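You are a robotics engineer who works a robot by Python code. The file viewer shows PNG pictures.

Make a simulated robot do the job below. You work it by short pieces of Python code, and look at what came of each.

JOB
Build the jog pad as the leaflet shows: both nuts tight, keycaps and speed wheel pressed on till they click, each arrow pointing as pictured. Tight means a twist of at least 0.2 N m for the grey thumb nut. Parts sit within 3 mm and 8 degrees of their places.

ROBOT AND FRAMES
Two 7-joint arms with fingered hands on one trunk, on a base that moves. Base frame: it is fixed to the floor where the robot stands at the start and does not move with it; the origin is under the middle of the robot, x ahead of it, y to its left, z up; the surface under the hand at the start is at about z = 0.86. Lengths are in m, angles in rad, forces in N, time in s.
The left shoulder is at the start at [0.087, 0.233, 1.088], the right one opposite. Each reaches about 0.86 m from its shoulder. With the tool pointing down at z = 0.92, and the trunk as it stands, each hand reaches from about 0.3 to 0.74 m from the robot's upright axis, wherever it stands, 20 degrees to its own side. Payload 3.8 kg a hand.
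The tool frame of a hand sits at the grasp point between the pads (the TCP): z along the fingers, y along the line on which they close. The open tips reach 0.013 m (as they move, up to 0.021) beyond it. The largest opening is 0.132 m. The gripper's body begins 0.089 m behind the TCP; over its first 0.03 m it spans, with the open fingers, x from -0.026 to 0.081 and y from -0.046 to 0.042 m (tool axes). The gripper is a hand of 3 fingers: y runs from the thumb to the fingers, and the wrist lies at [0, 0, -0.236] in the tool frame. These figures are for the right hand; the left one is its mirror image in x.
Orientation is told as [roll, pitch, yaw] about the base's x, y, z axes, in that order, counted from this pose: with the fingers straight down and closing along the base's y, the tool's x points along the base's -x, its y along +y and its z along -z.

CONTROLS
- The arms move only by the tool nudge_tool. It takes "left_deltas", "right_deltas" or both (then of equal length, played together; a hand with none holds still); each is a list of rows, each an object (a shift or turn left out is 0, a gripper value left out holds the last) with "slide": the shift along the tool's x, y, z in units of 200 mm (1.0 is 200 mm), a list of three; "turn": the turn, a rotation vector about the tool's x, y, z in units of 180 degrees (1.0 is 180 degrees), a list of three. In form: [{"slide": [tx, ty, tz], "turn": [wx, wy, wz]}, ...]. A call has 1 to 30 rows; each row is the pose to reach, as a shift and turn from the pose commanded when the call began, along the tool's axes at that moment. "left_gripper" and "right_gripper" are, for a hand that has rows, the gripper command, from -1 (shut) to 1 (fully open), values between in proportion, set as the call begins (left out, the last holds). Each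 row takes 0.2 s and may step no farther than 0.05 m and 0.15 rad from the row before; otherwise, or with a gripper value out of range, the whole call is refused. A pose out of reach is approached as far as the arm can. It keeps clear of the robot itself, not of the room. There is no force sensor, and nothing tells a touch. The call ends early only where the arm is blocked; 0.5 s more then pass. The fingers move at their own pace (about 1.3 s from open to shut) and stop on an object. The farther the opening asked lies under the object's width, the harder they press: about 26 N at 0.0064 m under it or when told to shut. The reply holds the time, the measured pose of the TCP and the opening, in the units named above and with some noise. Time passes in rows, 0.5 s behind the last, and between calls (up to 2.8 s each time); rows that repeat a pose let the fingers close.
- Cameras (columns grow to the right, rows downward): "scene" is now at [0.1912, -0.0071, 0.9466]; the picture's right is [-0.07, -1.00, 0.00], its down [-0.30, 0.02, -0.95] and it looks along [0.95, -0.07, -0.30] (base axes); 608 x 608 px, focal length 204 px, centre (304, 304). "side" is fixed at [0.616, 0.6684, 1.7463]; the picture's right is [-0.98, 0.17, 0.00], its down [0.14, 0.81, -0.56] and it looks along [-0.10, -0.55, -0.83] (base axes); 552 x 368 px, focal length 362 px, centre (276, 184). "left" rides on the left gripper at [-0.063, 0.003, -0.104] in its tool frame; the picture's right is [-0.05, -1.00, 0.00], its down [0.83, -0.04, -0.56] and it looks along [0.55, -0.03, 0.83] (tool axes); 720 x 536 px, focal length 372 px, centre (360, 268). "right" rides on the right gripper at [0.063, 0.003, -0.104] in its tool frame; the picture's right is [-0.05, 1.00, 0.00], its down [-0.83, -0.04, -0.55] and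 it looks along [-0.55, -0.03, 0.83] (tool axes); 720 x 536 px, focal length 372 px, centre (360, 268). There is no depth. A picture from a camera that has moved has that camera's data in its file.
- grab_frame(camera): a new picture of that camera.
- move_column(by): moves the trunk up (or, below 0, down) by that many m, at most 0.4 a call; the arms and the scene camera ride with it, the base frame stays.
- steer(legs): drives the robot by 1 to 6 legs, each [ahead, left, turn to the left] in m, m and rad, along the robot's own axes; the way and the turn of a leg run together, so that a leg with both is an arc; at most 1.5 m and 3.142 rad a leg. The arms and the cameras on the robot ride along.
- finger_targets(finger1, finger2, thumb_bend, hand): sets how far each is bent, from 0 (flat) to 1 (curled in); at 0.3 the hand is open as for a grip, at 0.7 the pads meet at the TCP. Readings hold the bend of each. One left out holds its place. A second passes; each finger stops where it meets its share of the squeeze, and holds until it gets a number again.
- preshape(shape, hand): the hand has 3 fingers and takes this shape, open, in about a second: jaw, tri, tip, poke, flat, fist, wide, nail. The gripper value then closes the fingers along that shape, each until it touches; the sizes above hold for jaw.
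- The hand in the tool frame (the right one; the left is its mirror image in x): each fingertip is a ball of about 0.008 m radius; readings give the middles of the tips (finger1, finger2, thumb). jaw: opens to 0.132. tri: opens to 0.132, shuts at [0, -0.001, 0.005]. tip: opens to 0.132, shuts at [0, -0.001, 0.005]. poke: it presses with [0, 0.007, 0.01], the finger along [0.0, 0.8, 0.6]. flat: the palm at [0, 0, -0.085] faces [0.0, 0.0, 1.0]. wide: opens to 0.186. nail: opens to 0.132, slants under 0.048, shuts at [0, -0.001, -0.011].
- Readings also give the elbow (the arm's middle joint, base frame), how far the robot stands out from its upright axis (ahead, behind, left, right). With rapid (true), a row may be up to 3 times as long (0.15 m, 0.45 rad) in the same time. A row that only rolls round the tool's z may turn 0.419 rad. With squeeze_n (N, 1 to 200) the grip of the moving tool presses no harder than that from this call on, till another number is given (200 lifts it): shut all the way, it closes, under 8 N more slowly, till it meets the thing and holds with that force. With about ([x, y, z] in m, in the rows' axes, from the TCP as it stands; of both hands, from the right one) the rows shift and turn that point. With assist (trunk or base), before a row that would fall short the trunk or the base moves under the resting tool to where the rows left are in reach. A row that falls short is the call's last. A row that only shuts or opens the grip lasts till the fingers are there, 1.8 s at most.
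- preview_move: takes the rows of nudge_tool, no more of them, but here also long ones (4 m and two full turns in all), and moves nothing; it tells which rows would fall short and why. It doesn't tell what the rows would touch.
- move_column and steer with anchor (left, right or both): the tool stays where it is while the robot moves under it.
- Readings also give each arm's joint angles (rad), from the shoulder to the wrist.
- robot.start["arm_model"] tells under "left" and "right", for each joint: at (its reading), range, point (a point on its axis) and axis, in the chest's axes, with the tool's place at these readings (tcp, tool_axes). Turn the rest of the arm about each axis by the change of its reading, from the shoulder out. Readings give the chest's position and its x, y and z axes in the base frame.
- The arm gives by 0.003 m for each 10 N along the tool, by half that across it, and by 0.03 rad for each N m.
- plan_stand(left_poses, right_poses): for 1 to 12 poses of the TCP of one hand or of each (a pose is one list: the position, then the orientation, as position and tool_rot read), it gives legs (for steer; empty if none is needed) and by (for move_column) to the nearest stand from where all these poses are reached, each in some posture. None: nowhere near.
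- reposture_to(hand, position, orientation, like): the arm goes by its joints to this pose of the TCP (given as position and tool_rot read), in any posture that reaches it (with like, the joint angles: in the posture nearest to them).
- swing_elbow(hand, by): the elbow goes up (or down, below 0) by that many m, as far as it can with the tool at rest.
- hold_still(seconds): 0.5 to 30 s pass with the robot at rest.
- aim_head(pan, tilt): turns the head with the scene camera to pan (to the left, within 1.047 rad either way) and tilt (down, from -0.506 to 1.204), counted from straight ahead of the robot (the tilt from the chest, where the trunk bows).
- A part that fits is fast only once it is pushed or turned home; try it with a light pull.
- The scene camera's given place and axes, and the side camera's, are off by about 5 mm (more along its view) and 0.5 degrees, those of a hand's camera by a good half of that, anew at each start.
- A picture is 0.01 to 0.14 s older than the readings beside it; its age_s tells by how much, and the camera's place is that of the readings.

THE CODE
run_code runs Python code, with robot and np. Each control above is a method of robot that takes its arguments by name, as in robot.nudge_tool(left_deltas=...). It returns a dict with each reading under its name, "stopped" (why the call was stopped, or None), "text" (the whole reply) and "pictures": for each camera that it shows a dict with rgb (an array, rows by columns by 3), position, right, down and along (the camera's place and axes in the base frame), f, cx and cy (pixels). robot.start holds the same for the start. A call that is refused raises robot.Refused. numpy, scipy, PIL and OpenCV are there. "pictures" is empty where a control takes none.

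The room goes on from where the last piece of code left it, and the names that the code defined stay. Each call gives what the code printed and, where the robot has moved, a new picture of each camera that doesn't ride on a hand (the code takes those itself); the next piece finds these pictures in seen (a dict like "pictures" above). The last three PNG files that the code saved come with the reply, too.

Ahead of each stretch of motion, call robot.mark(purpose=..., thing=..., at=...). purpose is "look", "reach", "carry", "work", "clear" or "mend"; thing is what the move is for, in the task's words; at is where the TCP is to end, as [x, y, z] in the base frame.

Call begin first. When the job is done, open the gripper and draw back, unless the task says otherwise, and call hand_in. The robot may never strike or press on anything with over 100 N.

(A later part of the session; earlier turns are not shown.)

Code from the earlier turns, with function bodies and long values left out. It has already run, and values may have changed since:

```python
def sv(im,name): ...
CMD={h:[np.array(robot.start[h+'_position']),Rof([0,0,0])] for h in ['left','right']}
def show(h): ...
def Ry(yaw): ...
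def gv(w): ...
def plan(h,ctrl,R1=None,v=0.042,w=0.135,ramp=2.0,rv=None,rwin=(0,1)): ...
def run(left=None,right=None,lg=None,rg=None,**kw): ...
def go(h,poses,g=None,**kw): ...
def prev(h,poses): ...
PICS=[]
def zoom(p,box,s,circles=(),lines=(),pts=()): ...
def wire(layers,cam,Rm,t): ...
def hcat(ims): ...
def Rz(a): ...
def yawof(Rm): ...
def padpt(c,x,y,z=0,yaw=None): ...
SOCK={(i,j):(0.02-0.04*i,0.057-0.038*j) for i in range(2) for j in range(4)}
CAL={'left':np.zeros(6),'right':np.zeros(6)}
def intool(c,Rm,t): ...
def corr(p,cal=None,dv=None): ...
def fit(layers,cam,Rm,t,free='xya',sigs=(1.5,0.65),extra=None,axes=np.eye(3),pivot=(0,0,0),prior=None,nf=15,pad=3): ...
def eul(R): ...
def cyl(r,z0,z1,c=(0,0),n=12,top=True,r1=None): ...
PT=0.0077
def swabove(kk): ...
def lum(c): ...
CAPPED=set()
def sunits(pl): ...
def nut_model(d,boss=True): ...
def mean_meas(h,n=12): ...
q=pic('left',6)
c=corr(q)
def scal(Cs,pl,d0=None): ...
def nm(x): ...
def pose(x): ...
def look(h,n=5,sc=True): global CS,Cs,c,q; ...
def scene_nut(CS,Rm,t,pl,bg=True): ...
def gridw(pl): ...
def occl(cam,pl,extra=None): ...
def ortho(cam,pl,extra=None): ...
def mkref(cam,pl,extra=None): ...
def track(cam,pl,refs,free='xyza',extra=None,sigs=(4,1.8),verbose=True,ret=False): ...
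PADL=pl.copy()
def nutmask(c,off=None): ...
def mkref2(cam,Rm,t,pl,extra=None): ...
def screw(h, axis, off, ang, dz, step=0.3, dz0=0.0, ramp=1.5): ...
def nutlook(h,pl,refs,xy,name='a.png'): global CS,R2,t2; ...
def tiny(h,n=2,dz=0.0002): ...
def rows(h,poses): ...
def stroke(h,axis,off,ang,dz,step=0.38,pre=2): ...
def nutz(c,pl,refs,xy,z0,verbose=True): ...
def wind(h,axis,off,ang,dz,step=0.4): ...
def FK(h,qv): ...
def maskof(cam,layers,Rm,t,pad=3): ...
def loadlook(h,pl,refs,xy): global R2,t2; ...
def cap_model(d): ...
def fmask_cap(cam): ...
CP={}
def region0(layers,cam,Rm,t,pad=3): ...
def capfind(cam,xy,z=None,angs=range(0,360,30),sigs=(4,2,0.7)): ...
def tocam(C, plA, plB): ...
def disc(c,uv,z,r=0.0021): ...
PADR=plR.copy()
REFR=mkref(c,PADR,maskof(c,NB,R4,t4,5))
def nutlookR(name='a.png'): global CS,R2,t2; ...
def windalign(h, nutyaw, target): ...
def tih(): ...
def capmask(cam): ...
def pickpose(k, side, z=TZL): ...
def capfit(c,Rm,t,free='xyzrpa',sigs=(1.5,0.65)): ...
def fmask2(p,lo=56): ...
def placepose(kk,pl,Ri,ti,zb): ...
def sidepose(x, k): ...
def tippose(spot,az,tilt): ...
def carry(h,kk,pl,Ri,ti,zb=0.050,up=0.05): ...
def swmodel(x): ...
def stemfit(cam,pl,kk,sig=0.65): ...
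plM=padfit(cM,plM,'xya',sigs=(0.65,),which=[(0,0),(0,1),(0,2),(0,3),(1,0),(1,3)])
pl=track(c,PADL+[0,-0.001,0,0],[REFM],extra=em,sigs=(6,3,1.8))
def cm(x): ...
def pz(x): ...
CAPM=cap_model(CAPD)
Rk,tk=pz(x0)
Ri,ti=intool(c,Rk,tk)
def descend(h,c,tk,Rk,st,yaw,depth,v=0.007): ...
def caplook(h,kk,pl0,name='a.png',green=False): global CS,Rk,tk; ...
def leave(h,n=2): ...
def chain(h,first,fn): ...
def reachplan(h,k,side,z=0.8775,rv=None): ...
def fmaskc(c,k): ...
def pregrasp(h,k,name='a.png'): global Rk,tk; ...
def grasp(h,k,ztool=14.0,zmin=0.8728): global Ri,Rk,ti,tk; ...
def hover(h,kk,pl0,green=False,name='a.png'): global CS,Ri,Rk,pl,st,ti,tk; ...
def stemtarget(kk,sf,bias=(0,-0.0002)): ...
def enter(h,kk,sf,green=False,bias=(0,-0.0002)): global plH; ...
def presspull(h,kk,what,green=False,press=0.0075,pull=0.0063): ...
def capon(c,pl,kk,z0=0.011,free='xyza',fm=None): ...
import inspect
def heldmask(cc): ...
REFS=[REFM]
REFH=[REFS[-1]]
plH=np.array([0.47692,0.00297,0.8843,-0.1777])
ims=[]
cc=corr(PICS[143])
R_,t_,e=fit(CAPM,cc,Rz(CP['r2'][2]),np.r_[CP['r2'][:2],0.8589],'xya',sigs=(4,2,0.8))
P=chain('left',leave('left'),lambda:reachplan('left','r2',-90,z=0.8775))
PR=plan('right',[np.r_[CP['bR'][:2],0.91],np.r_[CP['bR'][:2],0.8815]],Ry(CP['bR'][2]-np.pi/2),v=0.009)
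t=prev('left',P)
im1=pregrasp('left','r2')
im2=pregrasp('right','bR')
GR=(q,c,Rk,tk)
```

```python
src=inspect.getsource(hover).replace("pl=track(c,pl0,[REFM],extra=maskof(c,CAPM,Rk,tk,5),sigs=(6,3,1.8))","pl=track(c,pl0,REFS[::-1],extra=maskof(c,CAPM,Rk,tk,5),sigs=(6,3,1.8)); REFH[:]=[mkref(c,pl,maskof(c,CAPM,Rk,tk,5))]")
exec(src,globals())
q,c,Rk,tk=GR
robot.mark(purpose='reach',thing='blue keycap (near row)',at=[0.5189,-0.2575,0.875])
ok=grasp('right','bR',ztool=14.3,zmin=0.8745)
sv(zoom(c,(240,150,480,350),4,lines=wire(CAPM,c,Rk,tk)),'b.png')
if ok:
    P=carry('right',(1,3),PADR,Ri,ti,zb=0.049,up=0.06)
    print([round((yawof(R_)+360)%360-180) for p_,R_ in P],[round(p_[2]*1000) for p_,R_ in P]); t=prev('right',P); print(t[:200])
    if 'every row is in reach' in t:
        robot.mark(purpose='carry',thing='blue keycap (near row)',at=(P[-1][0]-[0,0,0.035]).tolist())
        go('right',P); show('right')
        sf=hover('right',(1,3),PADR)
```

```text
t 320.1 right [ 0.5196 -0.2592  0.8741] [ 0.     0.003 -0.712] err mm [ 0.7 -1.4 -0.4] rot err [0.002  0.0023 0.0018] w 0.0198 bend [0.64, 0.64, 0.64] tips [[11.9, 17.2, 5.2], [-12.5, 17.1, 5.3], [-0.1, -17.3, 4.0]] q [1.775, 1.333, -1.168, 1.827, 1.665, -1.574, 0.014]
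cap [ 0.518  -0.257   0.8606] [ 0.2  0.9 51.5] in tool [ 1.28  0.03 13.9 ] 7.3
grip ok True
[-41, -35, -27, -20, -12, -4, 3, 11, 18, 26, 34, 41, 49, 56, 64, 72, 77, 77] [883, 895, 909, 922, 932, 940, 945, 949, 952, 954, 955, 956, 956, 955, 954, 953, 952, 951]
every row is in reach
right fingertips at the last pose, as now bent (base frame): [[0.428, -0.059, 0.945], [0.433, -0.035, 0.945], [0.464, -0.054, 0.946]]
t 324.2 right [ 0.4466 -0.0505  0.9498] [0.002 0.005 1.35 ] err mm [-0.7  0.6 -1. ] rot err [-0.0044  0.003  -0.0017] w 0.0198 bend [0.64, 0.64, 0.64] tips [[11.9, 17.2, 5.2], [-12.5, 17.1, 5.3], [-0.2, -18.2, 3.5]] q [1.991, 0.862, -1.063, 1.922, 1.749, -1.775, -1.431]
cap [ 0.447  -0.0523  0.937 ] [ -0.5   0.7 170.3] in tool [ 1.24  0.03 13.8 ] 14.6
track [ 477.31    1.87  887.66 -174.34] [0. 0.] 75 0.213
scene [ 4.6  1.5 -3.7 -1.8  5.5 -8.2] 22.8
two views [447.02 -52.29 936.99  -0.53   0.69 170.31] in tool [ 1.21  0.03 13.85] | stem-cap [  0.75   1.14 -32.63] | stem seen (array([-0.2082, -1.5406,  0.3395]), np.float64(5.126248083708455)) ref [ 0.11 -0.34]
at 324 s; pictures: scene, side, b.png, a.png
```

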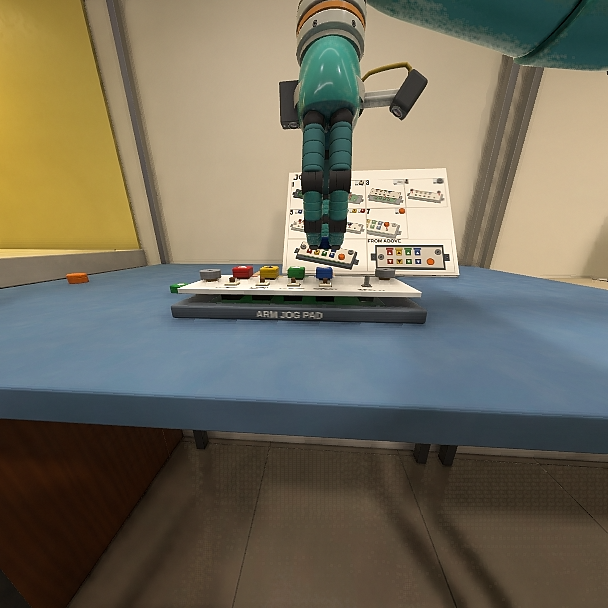

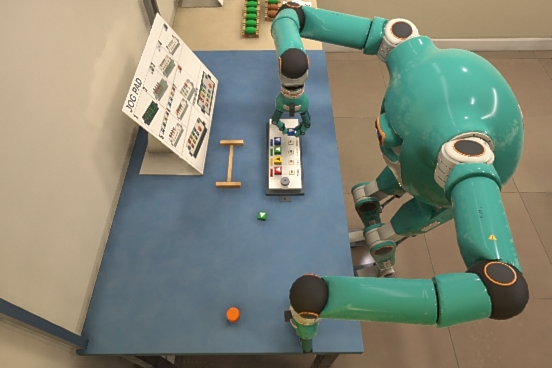

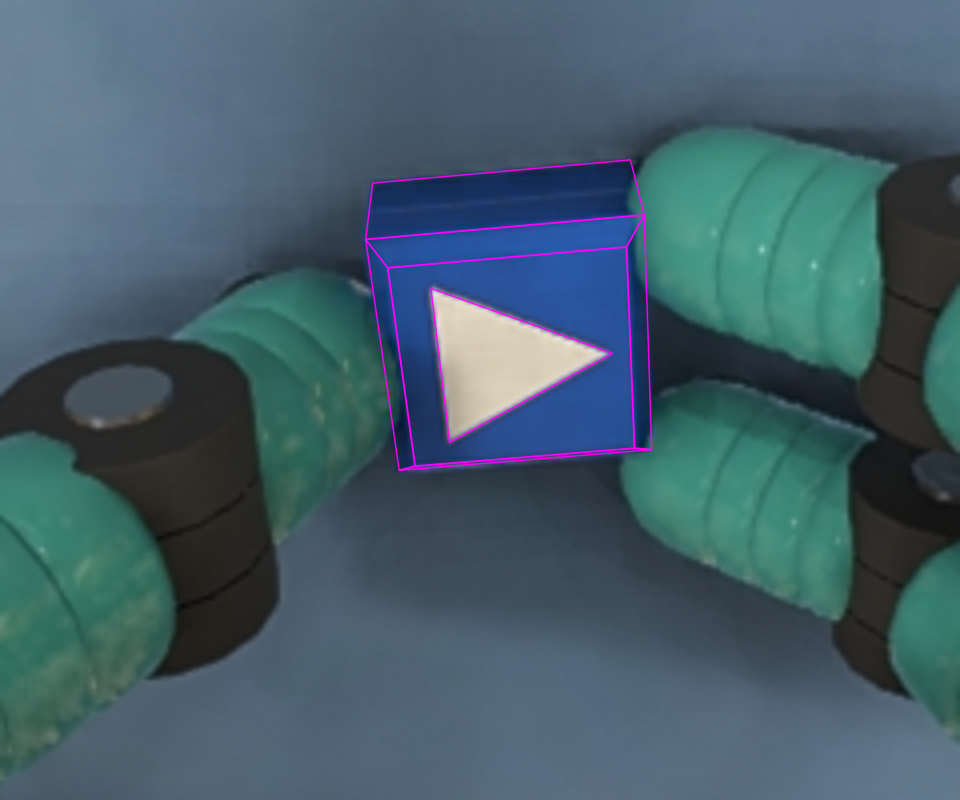

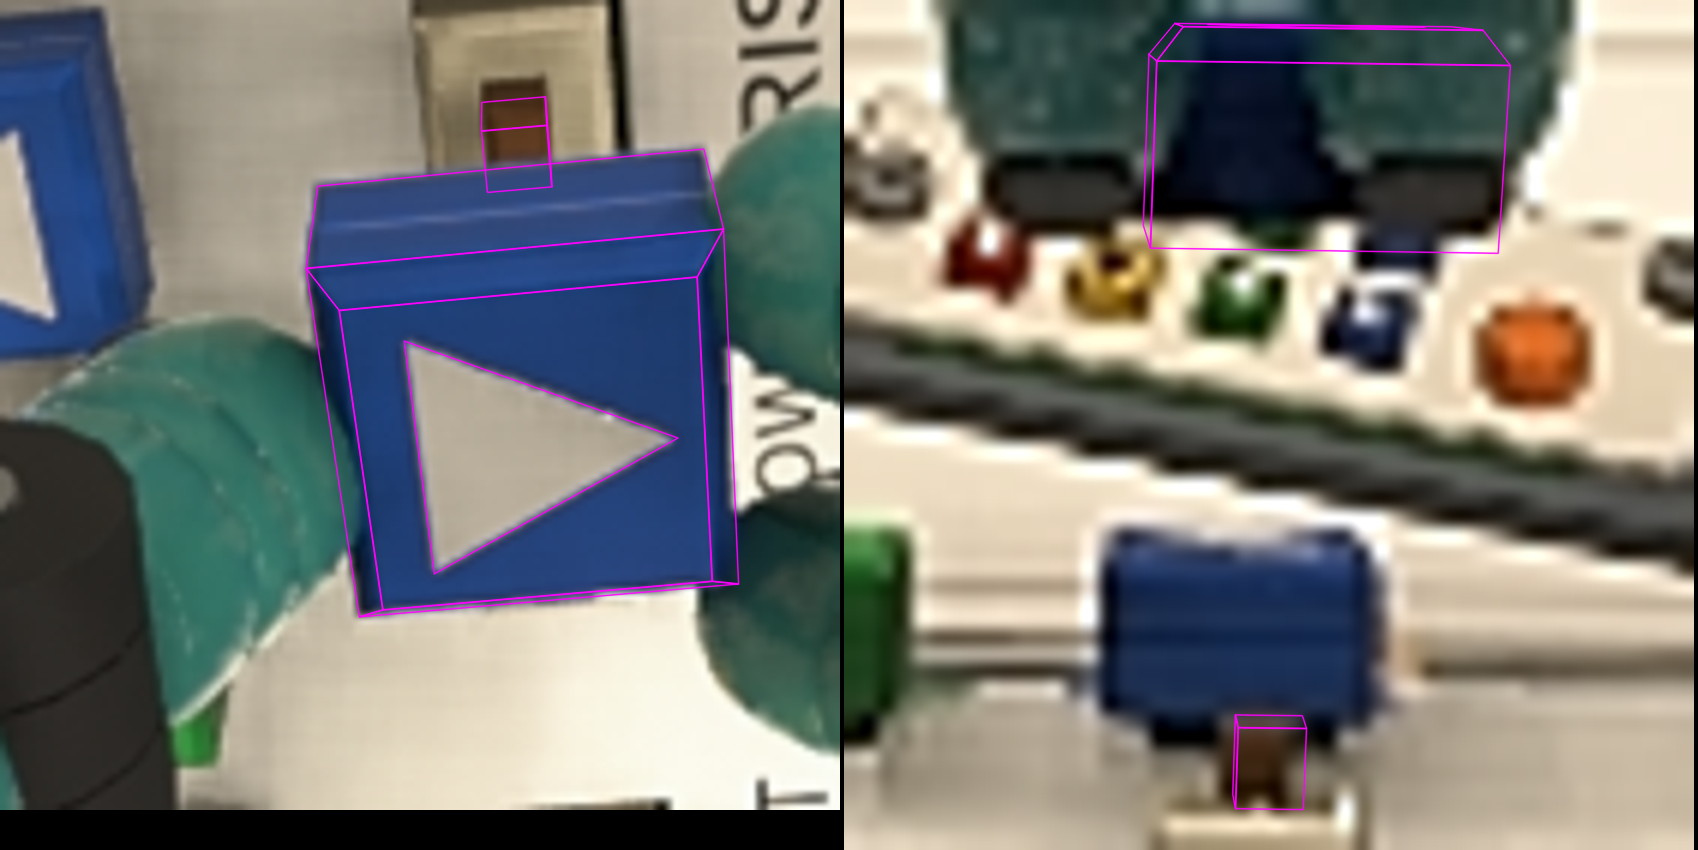

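```python
ex=maskof(c,CAPM,Rk,tk,5)
print(CAL)
pA=track(c,pl,REFS[::-1],extra=ex,sigs=(3,1.8))
R6_,t6_=track(c,pl,REFS[::-1],free='xyzrpa',extra=ex,sigs=(3,1.8),ret=True)
pB=track(c,pl,[REFR],extra=ex,sigs=(6,3,1.8))
pB=track(c,pl,[REFR],free='xyzrpa',extra=ex,sigs=(6,3,1.8))
L=[]
for kk in ((0,3),(0,2),(0,1)): L+=wire(CAPM,c,Rz(pl[3]),padpt(pl[:3],*SOCK[kk],0.0105,pl[3]))
for kk in ((1,3),(1,2),(1,1)): L+=wire(swabove(kk),c,Rz(pl[3]),pl[:3])
L+=wire([cyl(0.003,PT,0.021,(-0.02,-0.106))],c,Rz(pl[3]),pl[:3])
sv(zoom(c,(180,0,540,420),3,lines=L),'a.png')
sv(np.vstack([np.dstack([r['g']*(0.4+0.6*r['ok'])]*3).astype(np.uint8) for r in (REFH[0],REFS[-1],REFR)]),'b.png')
```

```text
{'left': array([ 0.7261, -2.0256,  0.5297,  6.2966,  0.1431, -3.57  ]), 'right': array([-2.2377, -3.2933, -1.4986,  4.2869,  3.0875, -4.6309])}
track [ 477.31    1.84  887.68 -174.42] [0. 0.] 77 0.217
track [ 477.27    1.67  887.65 -173.95] [-1.5  8.5] 79 0.211
track [ 477.19    0.53  887.56 -178.58] [0. 0.] 30 0.216
track [ 476.71    0.3   884.81 -174.52] [-35.3  29.4] 30 0.203
at 324 s; pictures: a.png, b.png
```

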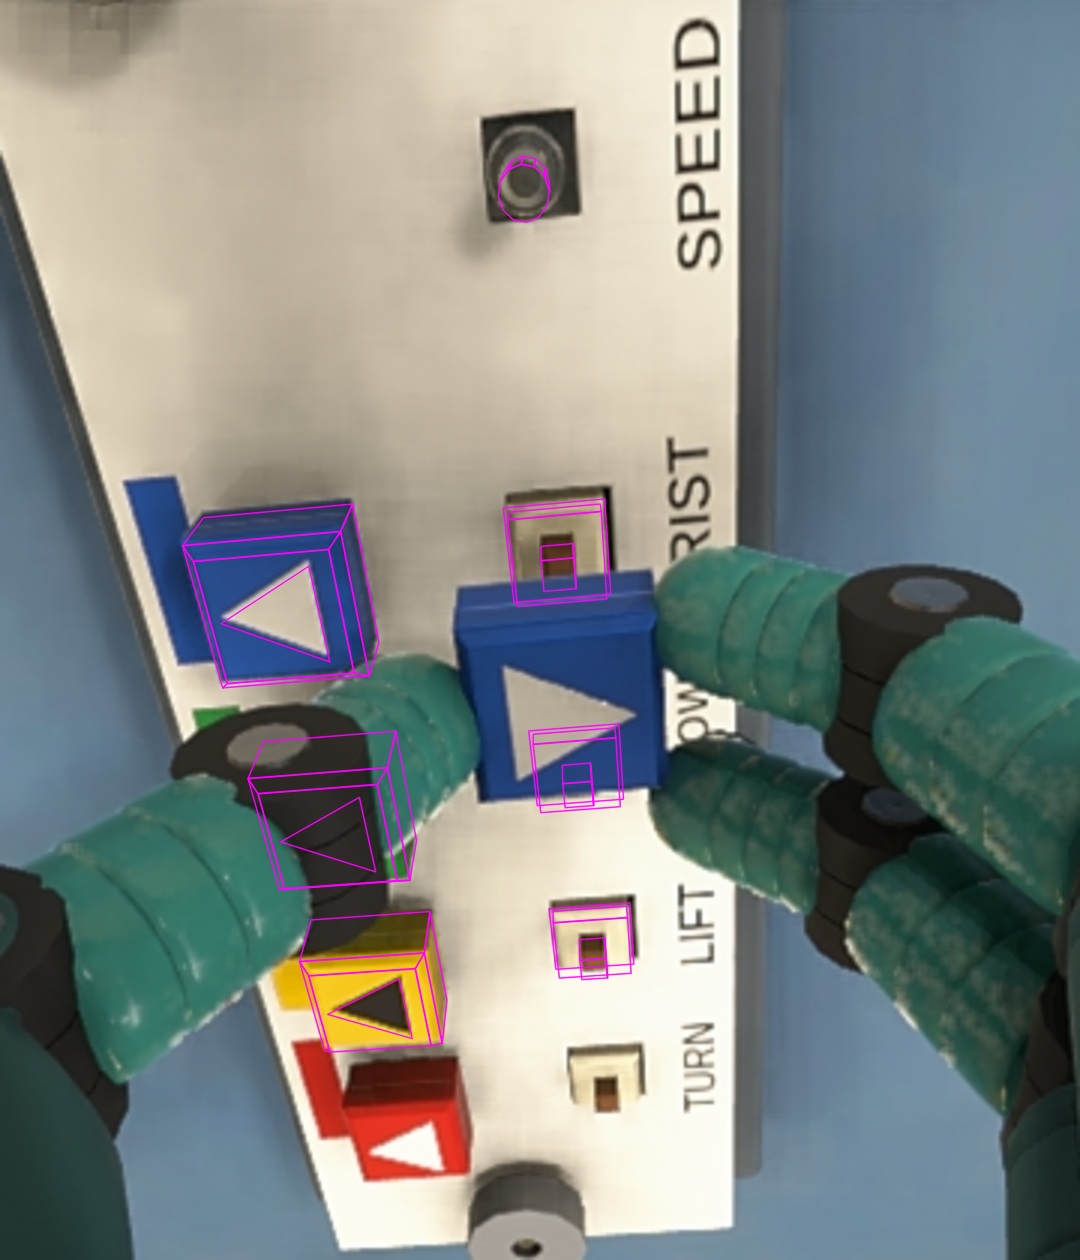

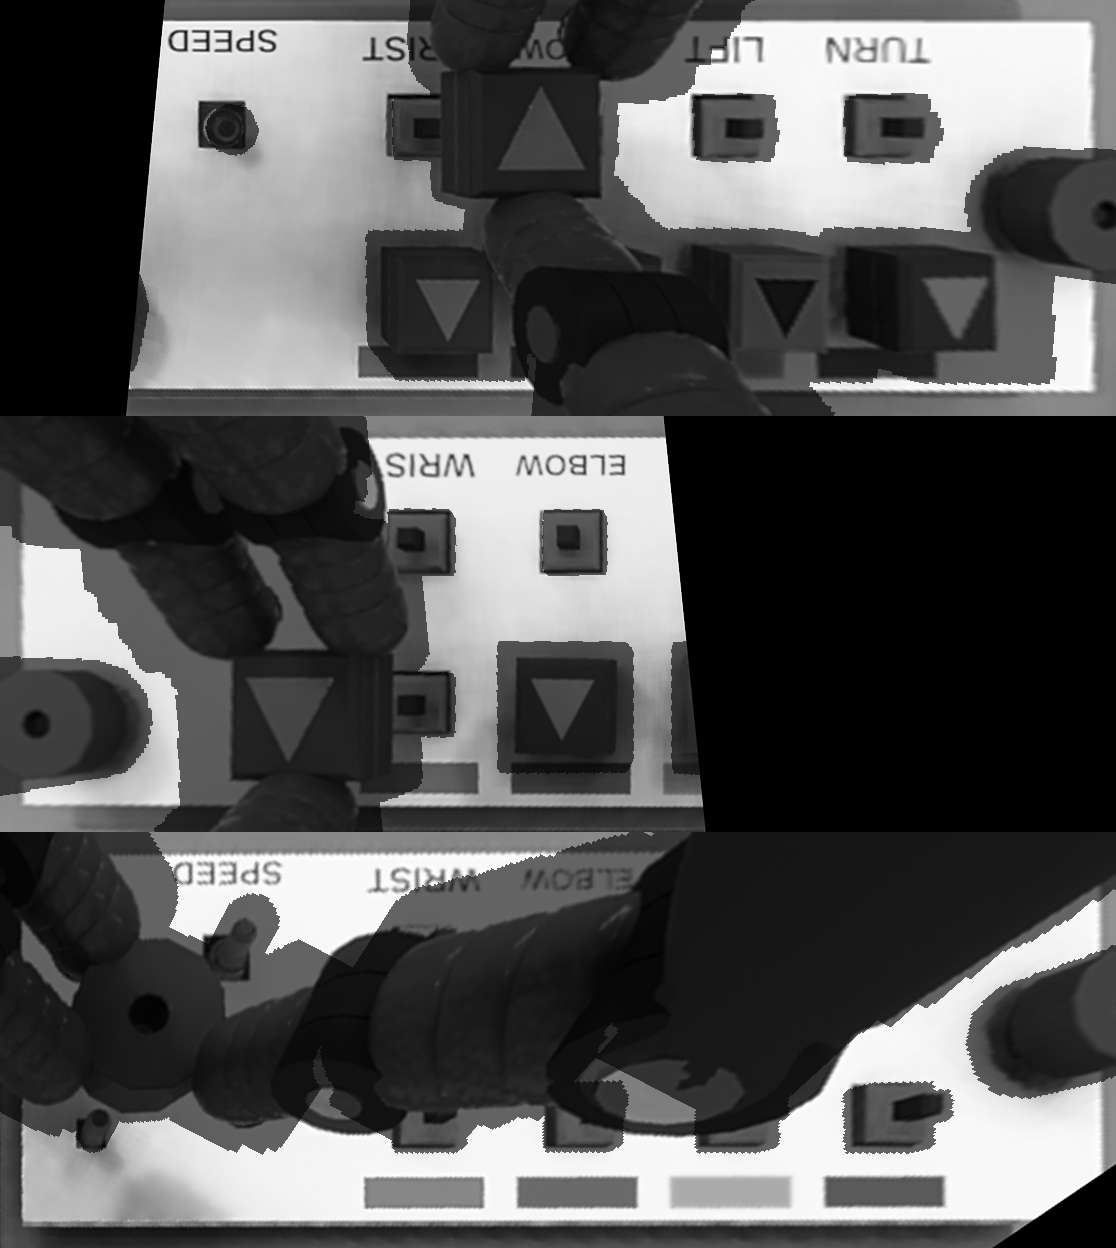

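```python
def enter(h,kk,sf,green=False,bias=(0,-0.0002),depth=0.0022):
    global plH
    plH=pl.copy(); yaw=pl[3]+np.radians(np.clip(sf[0][2]*0.5,-1.2,1.2))+(0 if kk[0]==0 else np.pi)
    rel=(yaw-np.radians(yawof(Rk))+np.pi)%(2*np.pi)-np.pi
    P=descend(h,c,tk,Rk,stemtarget(kk,sf,bias),yaw,depth)
    go(h,P); show(h); pt=caplook(h,kk,plH,green=green)
    dz=(plH[2]-pt[2]); sh=np.linalg.norm((intool(c,Rk,tk)[1]-ti)[:2])
    print('entered free?',round(dz*1000,2),round(sh*1000,2)); return dz<0.0011 and sh<0.0005
sf=(np.array([-0.2,-1.4,0.3]),sf[1])
ok=enter('right',(1,3),sf,bias=(0,0),depth=0.003)
```

```text
move mm [  0.26   0.15 -35.63] turn -0.15
t 326.0 right [ 0.4476 -0.0505  0.9151] [0.004 0.004 1.348] err mm [ 0.   0.5 -0.1] rot err [-0.003   0.0048 -0.0012] w 0.0198 bend [0.64, 0.64, 0.64] tips [[11.9, 17.2, 5.2], [-12.5, 17.1, 5.3], [-0.2, -18.2, 3.5]] q [1.929, 0.853, -1.096, 1.946, 1.679, -1.73, -1.429]
cap shift in hand [-0.04  0.08  0.  ] 6dof [ 1.3  0.2 13.9] [ -0.1   0.2 170.2] | hand off [0.75 0.23 0.47] | cap bottom over pad origin: by hand 14.17 by ray 12.78 side -0.2
entered free? 0.47 0.08
at 326 s; pictures: scene, side, a.png
```

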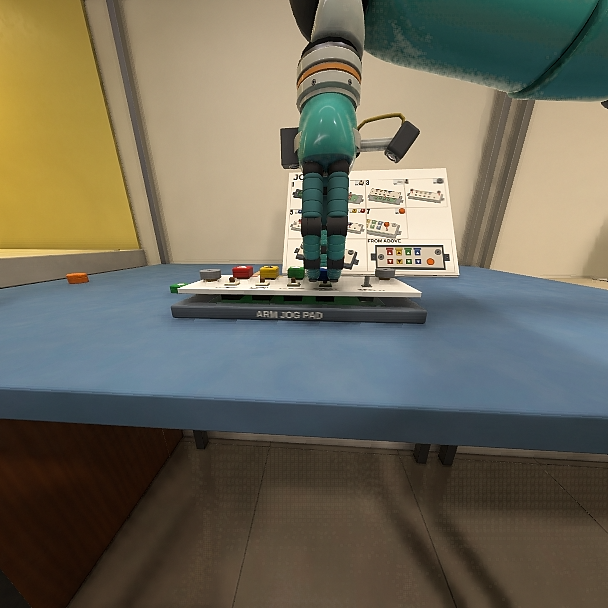

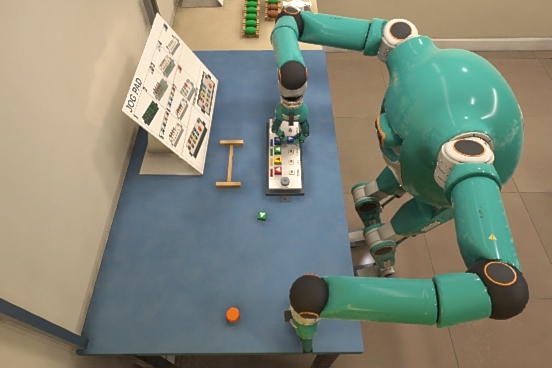

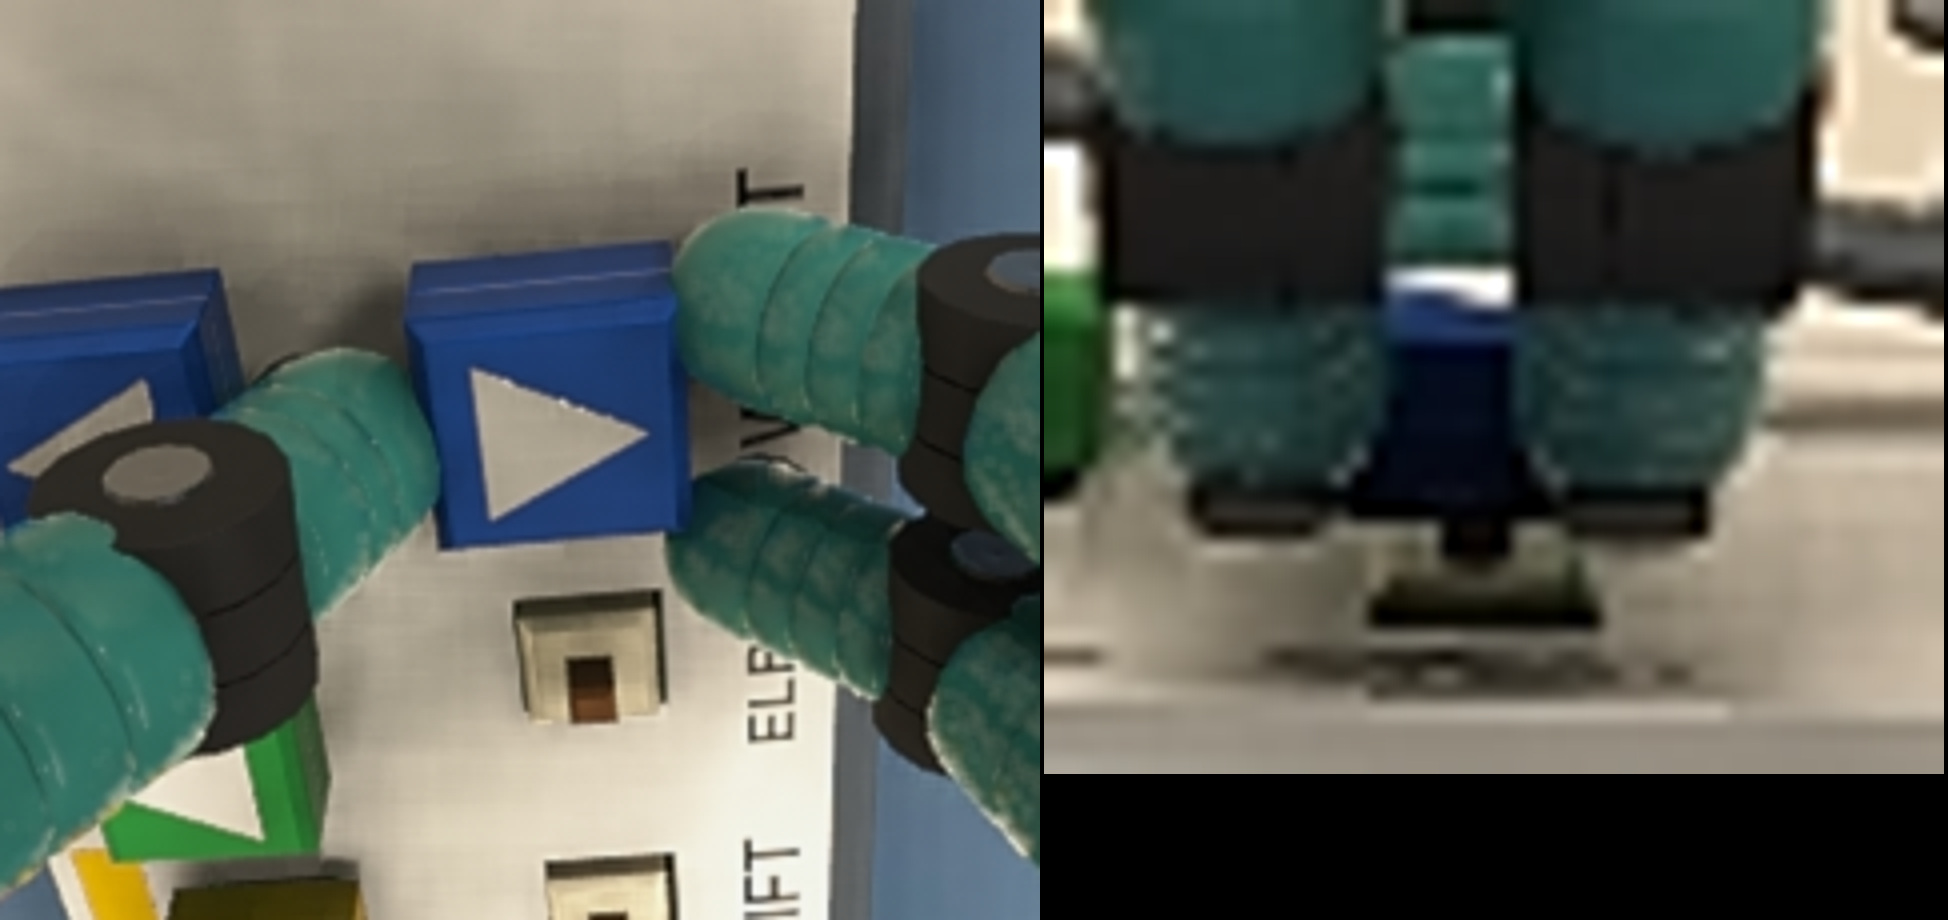

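```python
plH=track(c,pl,REFH+REFS[::-1],extra=maskof(c,CAPM,Rk,tk,5),sigs=(3,1.8))
presspull('right',(1,3),'blue keycap (near row)',press=0.0075,pull=0.0058)
```

```text
track [ 476.58    1.62  887.2  -174.77] [0. 0.] 114 0.151
t 327.2 right [ 0.4472 -0.0505  0.9084] [0.002 0.002 1.348] err mm [-0.4  0.5  0.7] rot err [-0.0015  0.0024 -0.0011] w 0.0187 bend [0.65, 0.65, 0.65] tips [[11.9, 17.2, 5.2], [-12.5, 17.1, 5.3], [0.2, -17.2, 2.6]] q [1.916, 0.852, -1.101, 1.951, 1.667, -1.723, -1.428]
cap shift in hand [-0.29  0.33  0.  ] 6dof [ 1.5  0.4 13. ] [ -0.1   0.5 170.9] | hand off [-0.19  0.39  2.11] | cap bottom over pad origin: by hand 8.77 by ray 8.44 side 0.33
t 328.3 right [ 0.4468 -0.0508  0.911 ] [0.004 0.004 1.348] err mm [-0.8  0.2 -2.5] rot err [-0.003   0.0048 -0.0012] w 0.0181 bend [0.65, 0.65, 0.65] tips [[11.9, 17.2, 5.2], [-12.5, 17.1, 5.3], [0.2, -17.3, 4.0]] q [1.92, 0.852, -1.098, 1.95, 1.672, -1.726, -1.428]
cap shift in hand [0.55 0.3  0.  ] 6dof [ 1.4  0.4 14.5] [ -0.6   0.5 171.3] | hand off [-0.4   0.25 -2.21] | cap bottom over pad origin: by hand 10.25 by ray 8.08 side 0.46
at 328 s; pictures: scene, side, b.png, c.png
```

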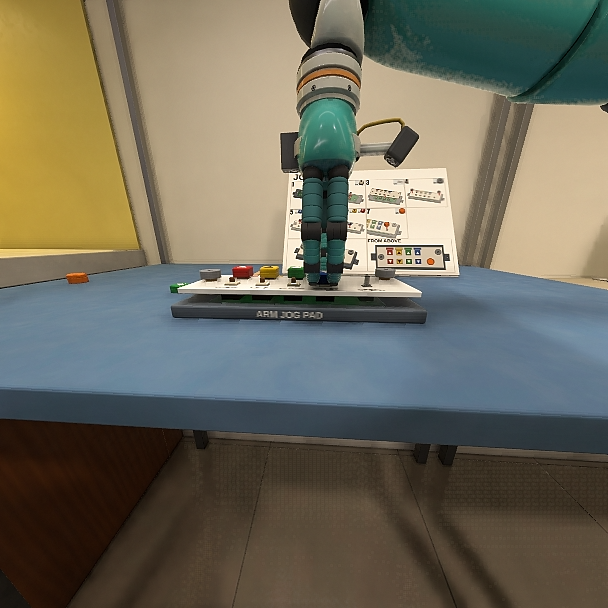

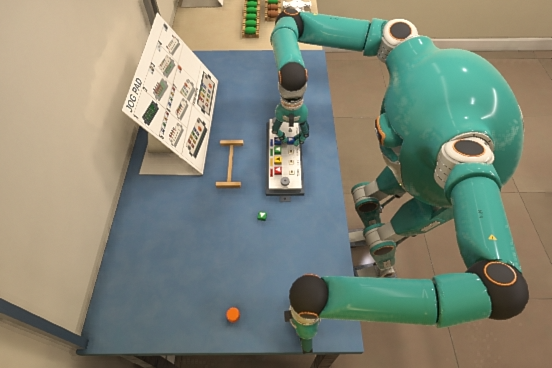

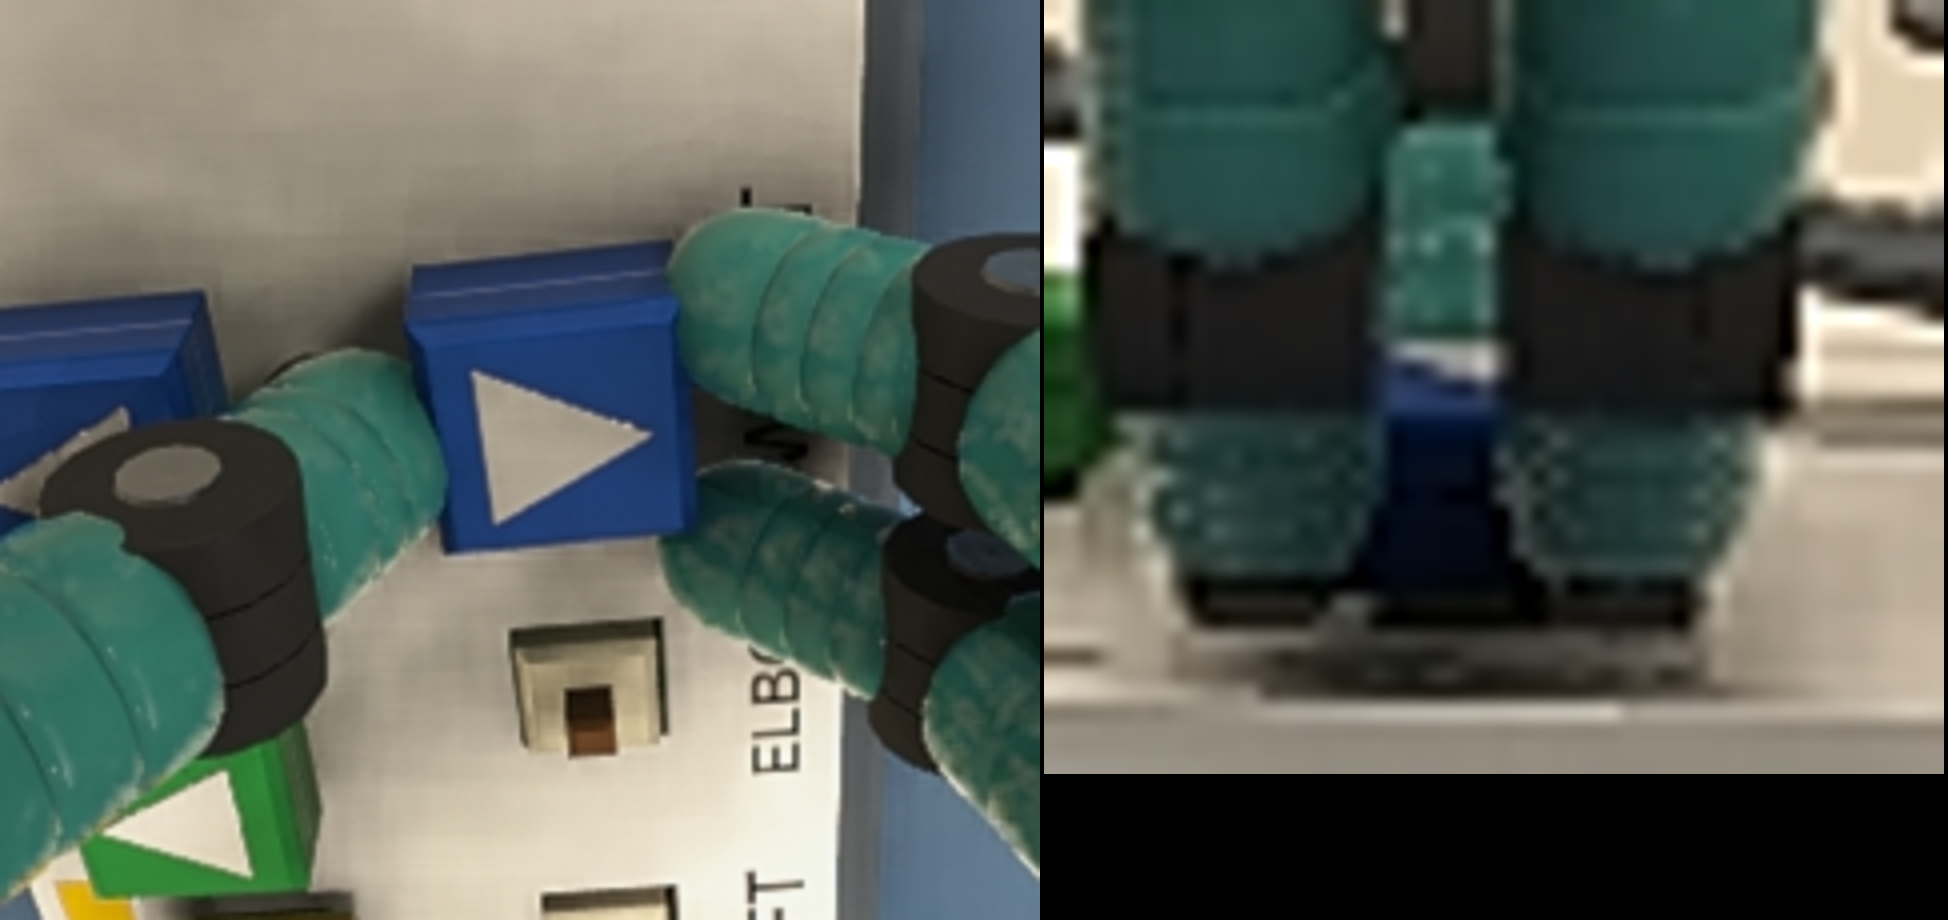

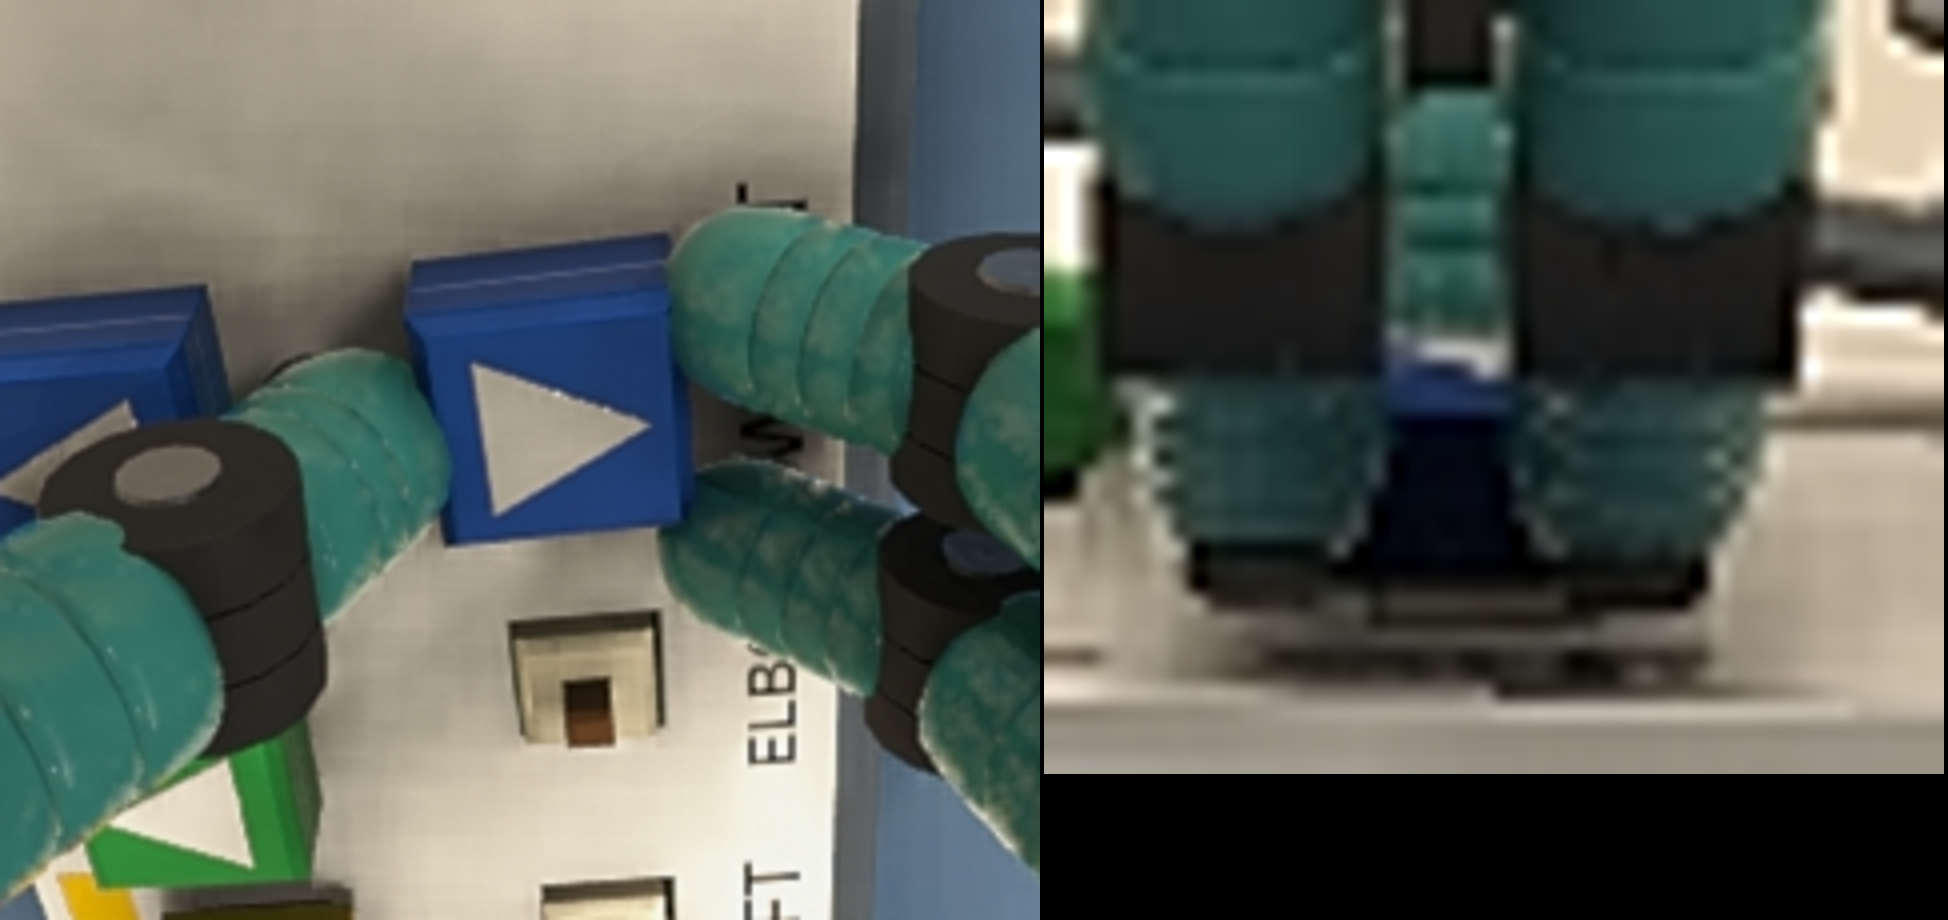

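```python
CAPPED.add((1,3))
def leaveN(h):
    p,R=CMD[h]; s=R@np.array([0,0.0006,0])
    return [(p+s*0.6+[0,0,-0.0008],R),(p+s+[0,0,-0.0012],R)]
def parkplan(h,pk,yaw):
    p=CMD[h][0]; pk=np.array(pk)
    return plan(h,[p+[0,0,0.04],p+[0,0,0.07],p+[0,0,0.09],(p+pk)/2*[1,1,0]+[0,0,pk[2]],pk],Ry(np.radians(yaw)),v=0.04,w=0.14,ramp=2.5,rwin=(0.14,1))
P=chain('right',leaveN('right'),lambda:parkplan('right',[0.42,-0.30,1.02],25))
for p_,R_ in P: print((p_*1000).round(1),round((yawof(R_)+360)%360-180,1))
robot.mark(purpose='clear',thing='blue keycap (near row)',at=P[-1][0].tolist())
go('right',P,g=gv(0.025)); show('right'); show('left')
im=pregrasp('left','r2')
robot.mark(purpose='reach',thing='red keycap (near row)',at=[float(tk[0]),float(tk[1]),0.874])
ok=grasp('left','r2',ztool=14,zmin=0.8728)
sv(zoom(c,(240,150,480,350),4,lines=wire(CAPM,c,Rk,tk)),'b.png')
if ok:
    P=carry('left',(1,0),PADL,Ri,ti,zb=0.049,up=0.06)
    print([round((yawof(R_)+360)%360-180) for p_,R_ in P],[round(p_[2]*1000) for p_,R_ in P]); t=prev('left',P); print(t[:200])
    if 'every row is in reach' in t:
        robot.mark(purpose='carry',thing='red keycap (near row)',at=(P[-1][0]-[0,0,0.035]).tolist())
        go('left',P); show('left')
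        sf=hover('left',(1,0),plM)
```

```text
[447.2 -50.9 912.7] 77.3
[447.  -50.8 912.3] 77.3
[447.  -50.8 919.8] 77.3
[447.  -51.2 942.1] 77.3
[445.9 -61.4 975.1] 73.2
[442.6 -91.7 995.1] 66.1
[ 438.7 -127.  1005.2] 58.9
[ 434.8 -163.1 1011.5] 51.8
[ 430.9 -199.6 1015.6] 44.6
[ 426.9 -236.2 1018.2] 37.4
[ 423.1 -270.9 1019.6] 30.7
[ 420.8 -292.8 1020. ] 26.4
[ 420. -300. 1020.] 25.0
t 331.8 right [ 0.42   -0.2994  1.0195] [-0.002  0.     0.436] err mm [ 0.   0.6 -0.5] rot err [-0.0018 -0.0008 -0.0003] w 0.0233 bend [0.63, 0.63, 0.63] tips [[12.4, 20.1, 4.5], [-12.0, 20.4, 4.2], [0.1, -20.7, 3.7]] q [1.936, 1.644, -0.977, 2.039, 1.979, -1.822, -1.107]
t 331.8 left [0.5279 0.479  0.877 ] [0.004 0.004 3.097] err mm [-2.6 -2.3 -0.5] rot err [-0.0042 -0.0038  0.0025] w 0.0334 bend [0.6, 0.6, 0.6] tips [[-12.2, 24.1, 4.6], [11.7, 24.3, 4.8], [0.3, -25.2, 3.7]] q [1.988, 1.742, -1.66, 1.597, -1.309, 1.379, 1.813]
arrow check 5.7 [22.5, 22.5, 24.3]
cap [0.532  0.4823 0.8603] -92.7 in tool [ 1.47 -1.05 17.2 ] rel yaw 90.0 5.8
t 334.1 left [0.5293 0.482  0.8743] [0.004 0.004 3.099] err mm [-2.5 -0.5  0.3] rot err [-0.0042 -0.0038  0.0045] w 0.0202 bend [0.64, 0.65, 0.64] tips [[-12.1, 18.5, 4.6], [12.6, 17.2, 5.8], [-0.3, -16.4, 3.8]] q [1.981, 1.735, -1.66, 1.583, -1.309, 1.372, 1.805]
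cap [0.5323 0.483  0.8599] [  0.    1.3 -89.7] in tool [ 0.5  -0.55 14.1 ] 7.8
grip ok True
[177, 173, 165, 157, 150, 142, 135, 127, 120, 112, 104, 97, 89, 82, 77, 77] [883, 905, 923, 934, 941, 945, 948, 950, 952, 952, 952, 952, 951, 949, 948, 947]
every row is in reach
left fingertips at the last pose, as now bent (base frame): [[0.451, 0.077, 0.943], [0.447, 0.053, 0.943], [0.482, 0.057, 0.944]]
t 337.7 left [0.4653 0.0615 0.9483] [-0.004  0.001  1.349] err mm [-1.3 -0.4  1.1] rot err [-0.0019 -0.0037  0.0045] w 0.0199 bend [0.64, 0.65, 0.64] tips [[-12.1, 18.5, 4.6], [12.6, 17.2, 5.8], [-0.3, -16.4, 3.8]] q [2.251, 0.974, -1.412, 1.902, -1.255, 1.525, 1.23]
cap [0.467 0.061 0.933] [ -0.    0.6 170. ] in tool [ 0.76 -0.55 14.24] 13.3
track [ 477.05    0.72  884.4  -174.37] [0. 0.] 116 0.184
scene [ 5.5  1.4 -3.7 -1.6  6.2 -8.9] 25.3
two views [467.05  61.07 933.01  -0.13   0.79 170.06] in tool [ 0.71 -0.58 14.19] | stem-cap [  0.14  -0.88 -31.91] | stem seen (array([-0.033 , -0.1576, -1.071 ]), np.float64(4.557985182166371)) ref [-0.04 -0.14]
at 338 s; pictures: scene, side, b.png, a.png
```

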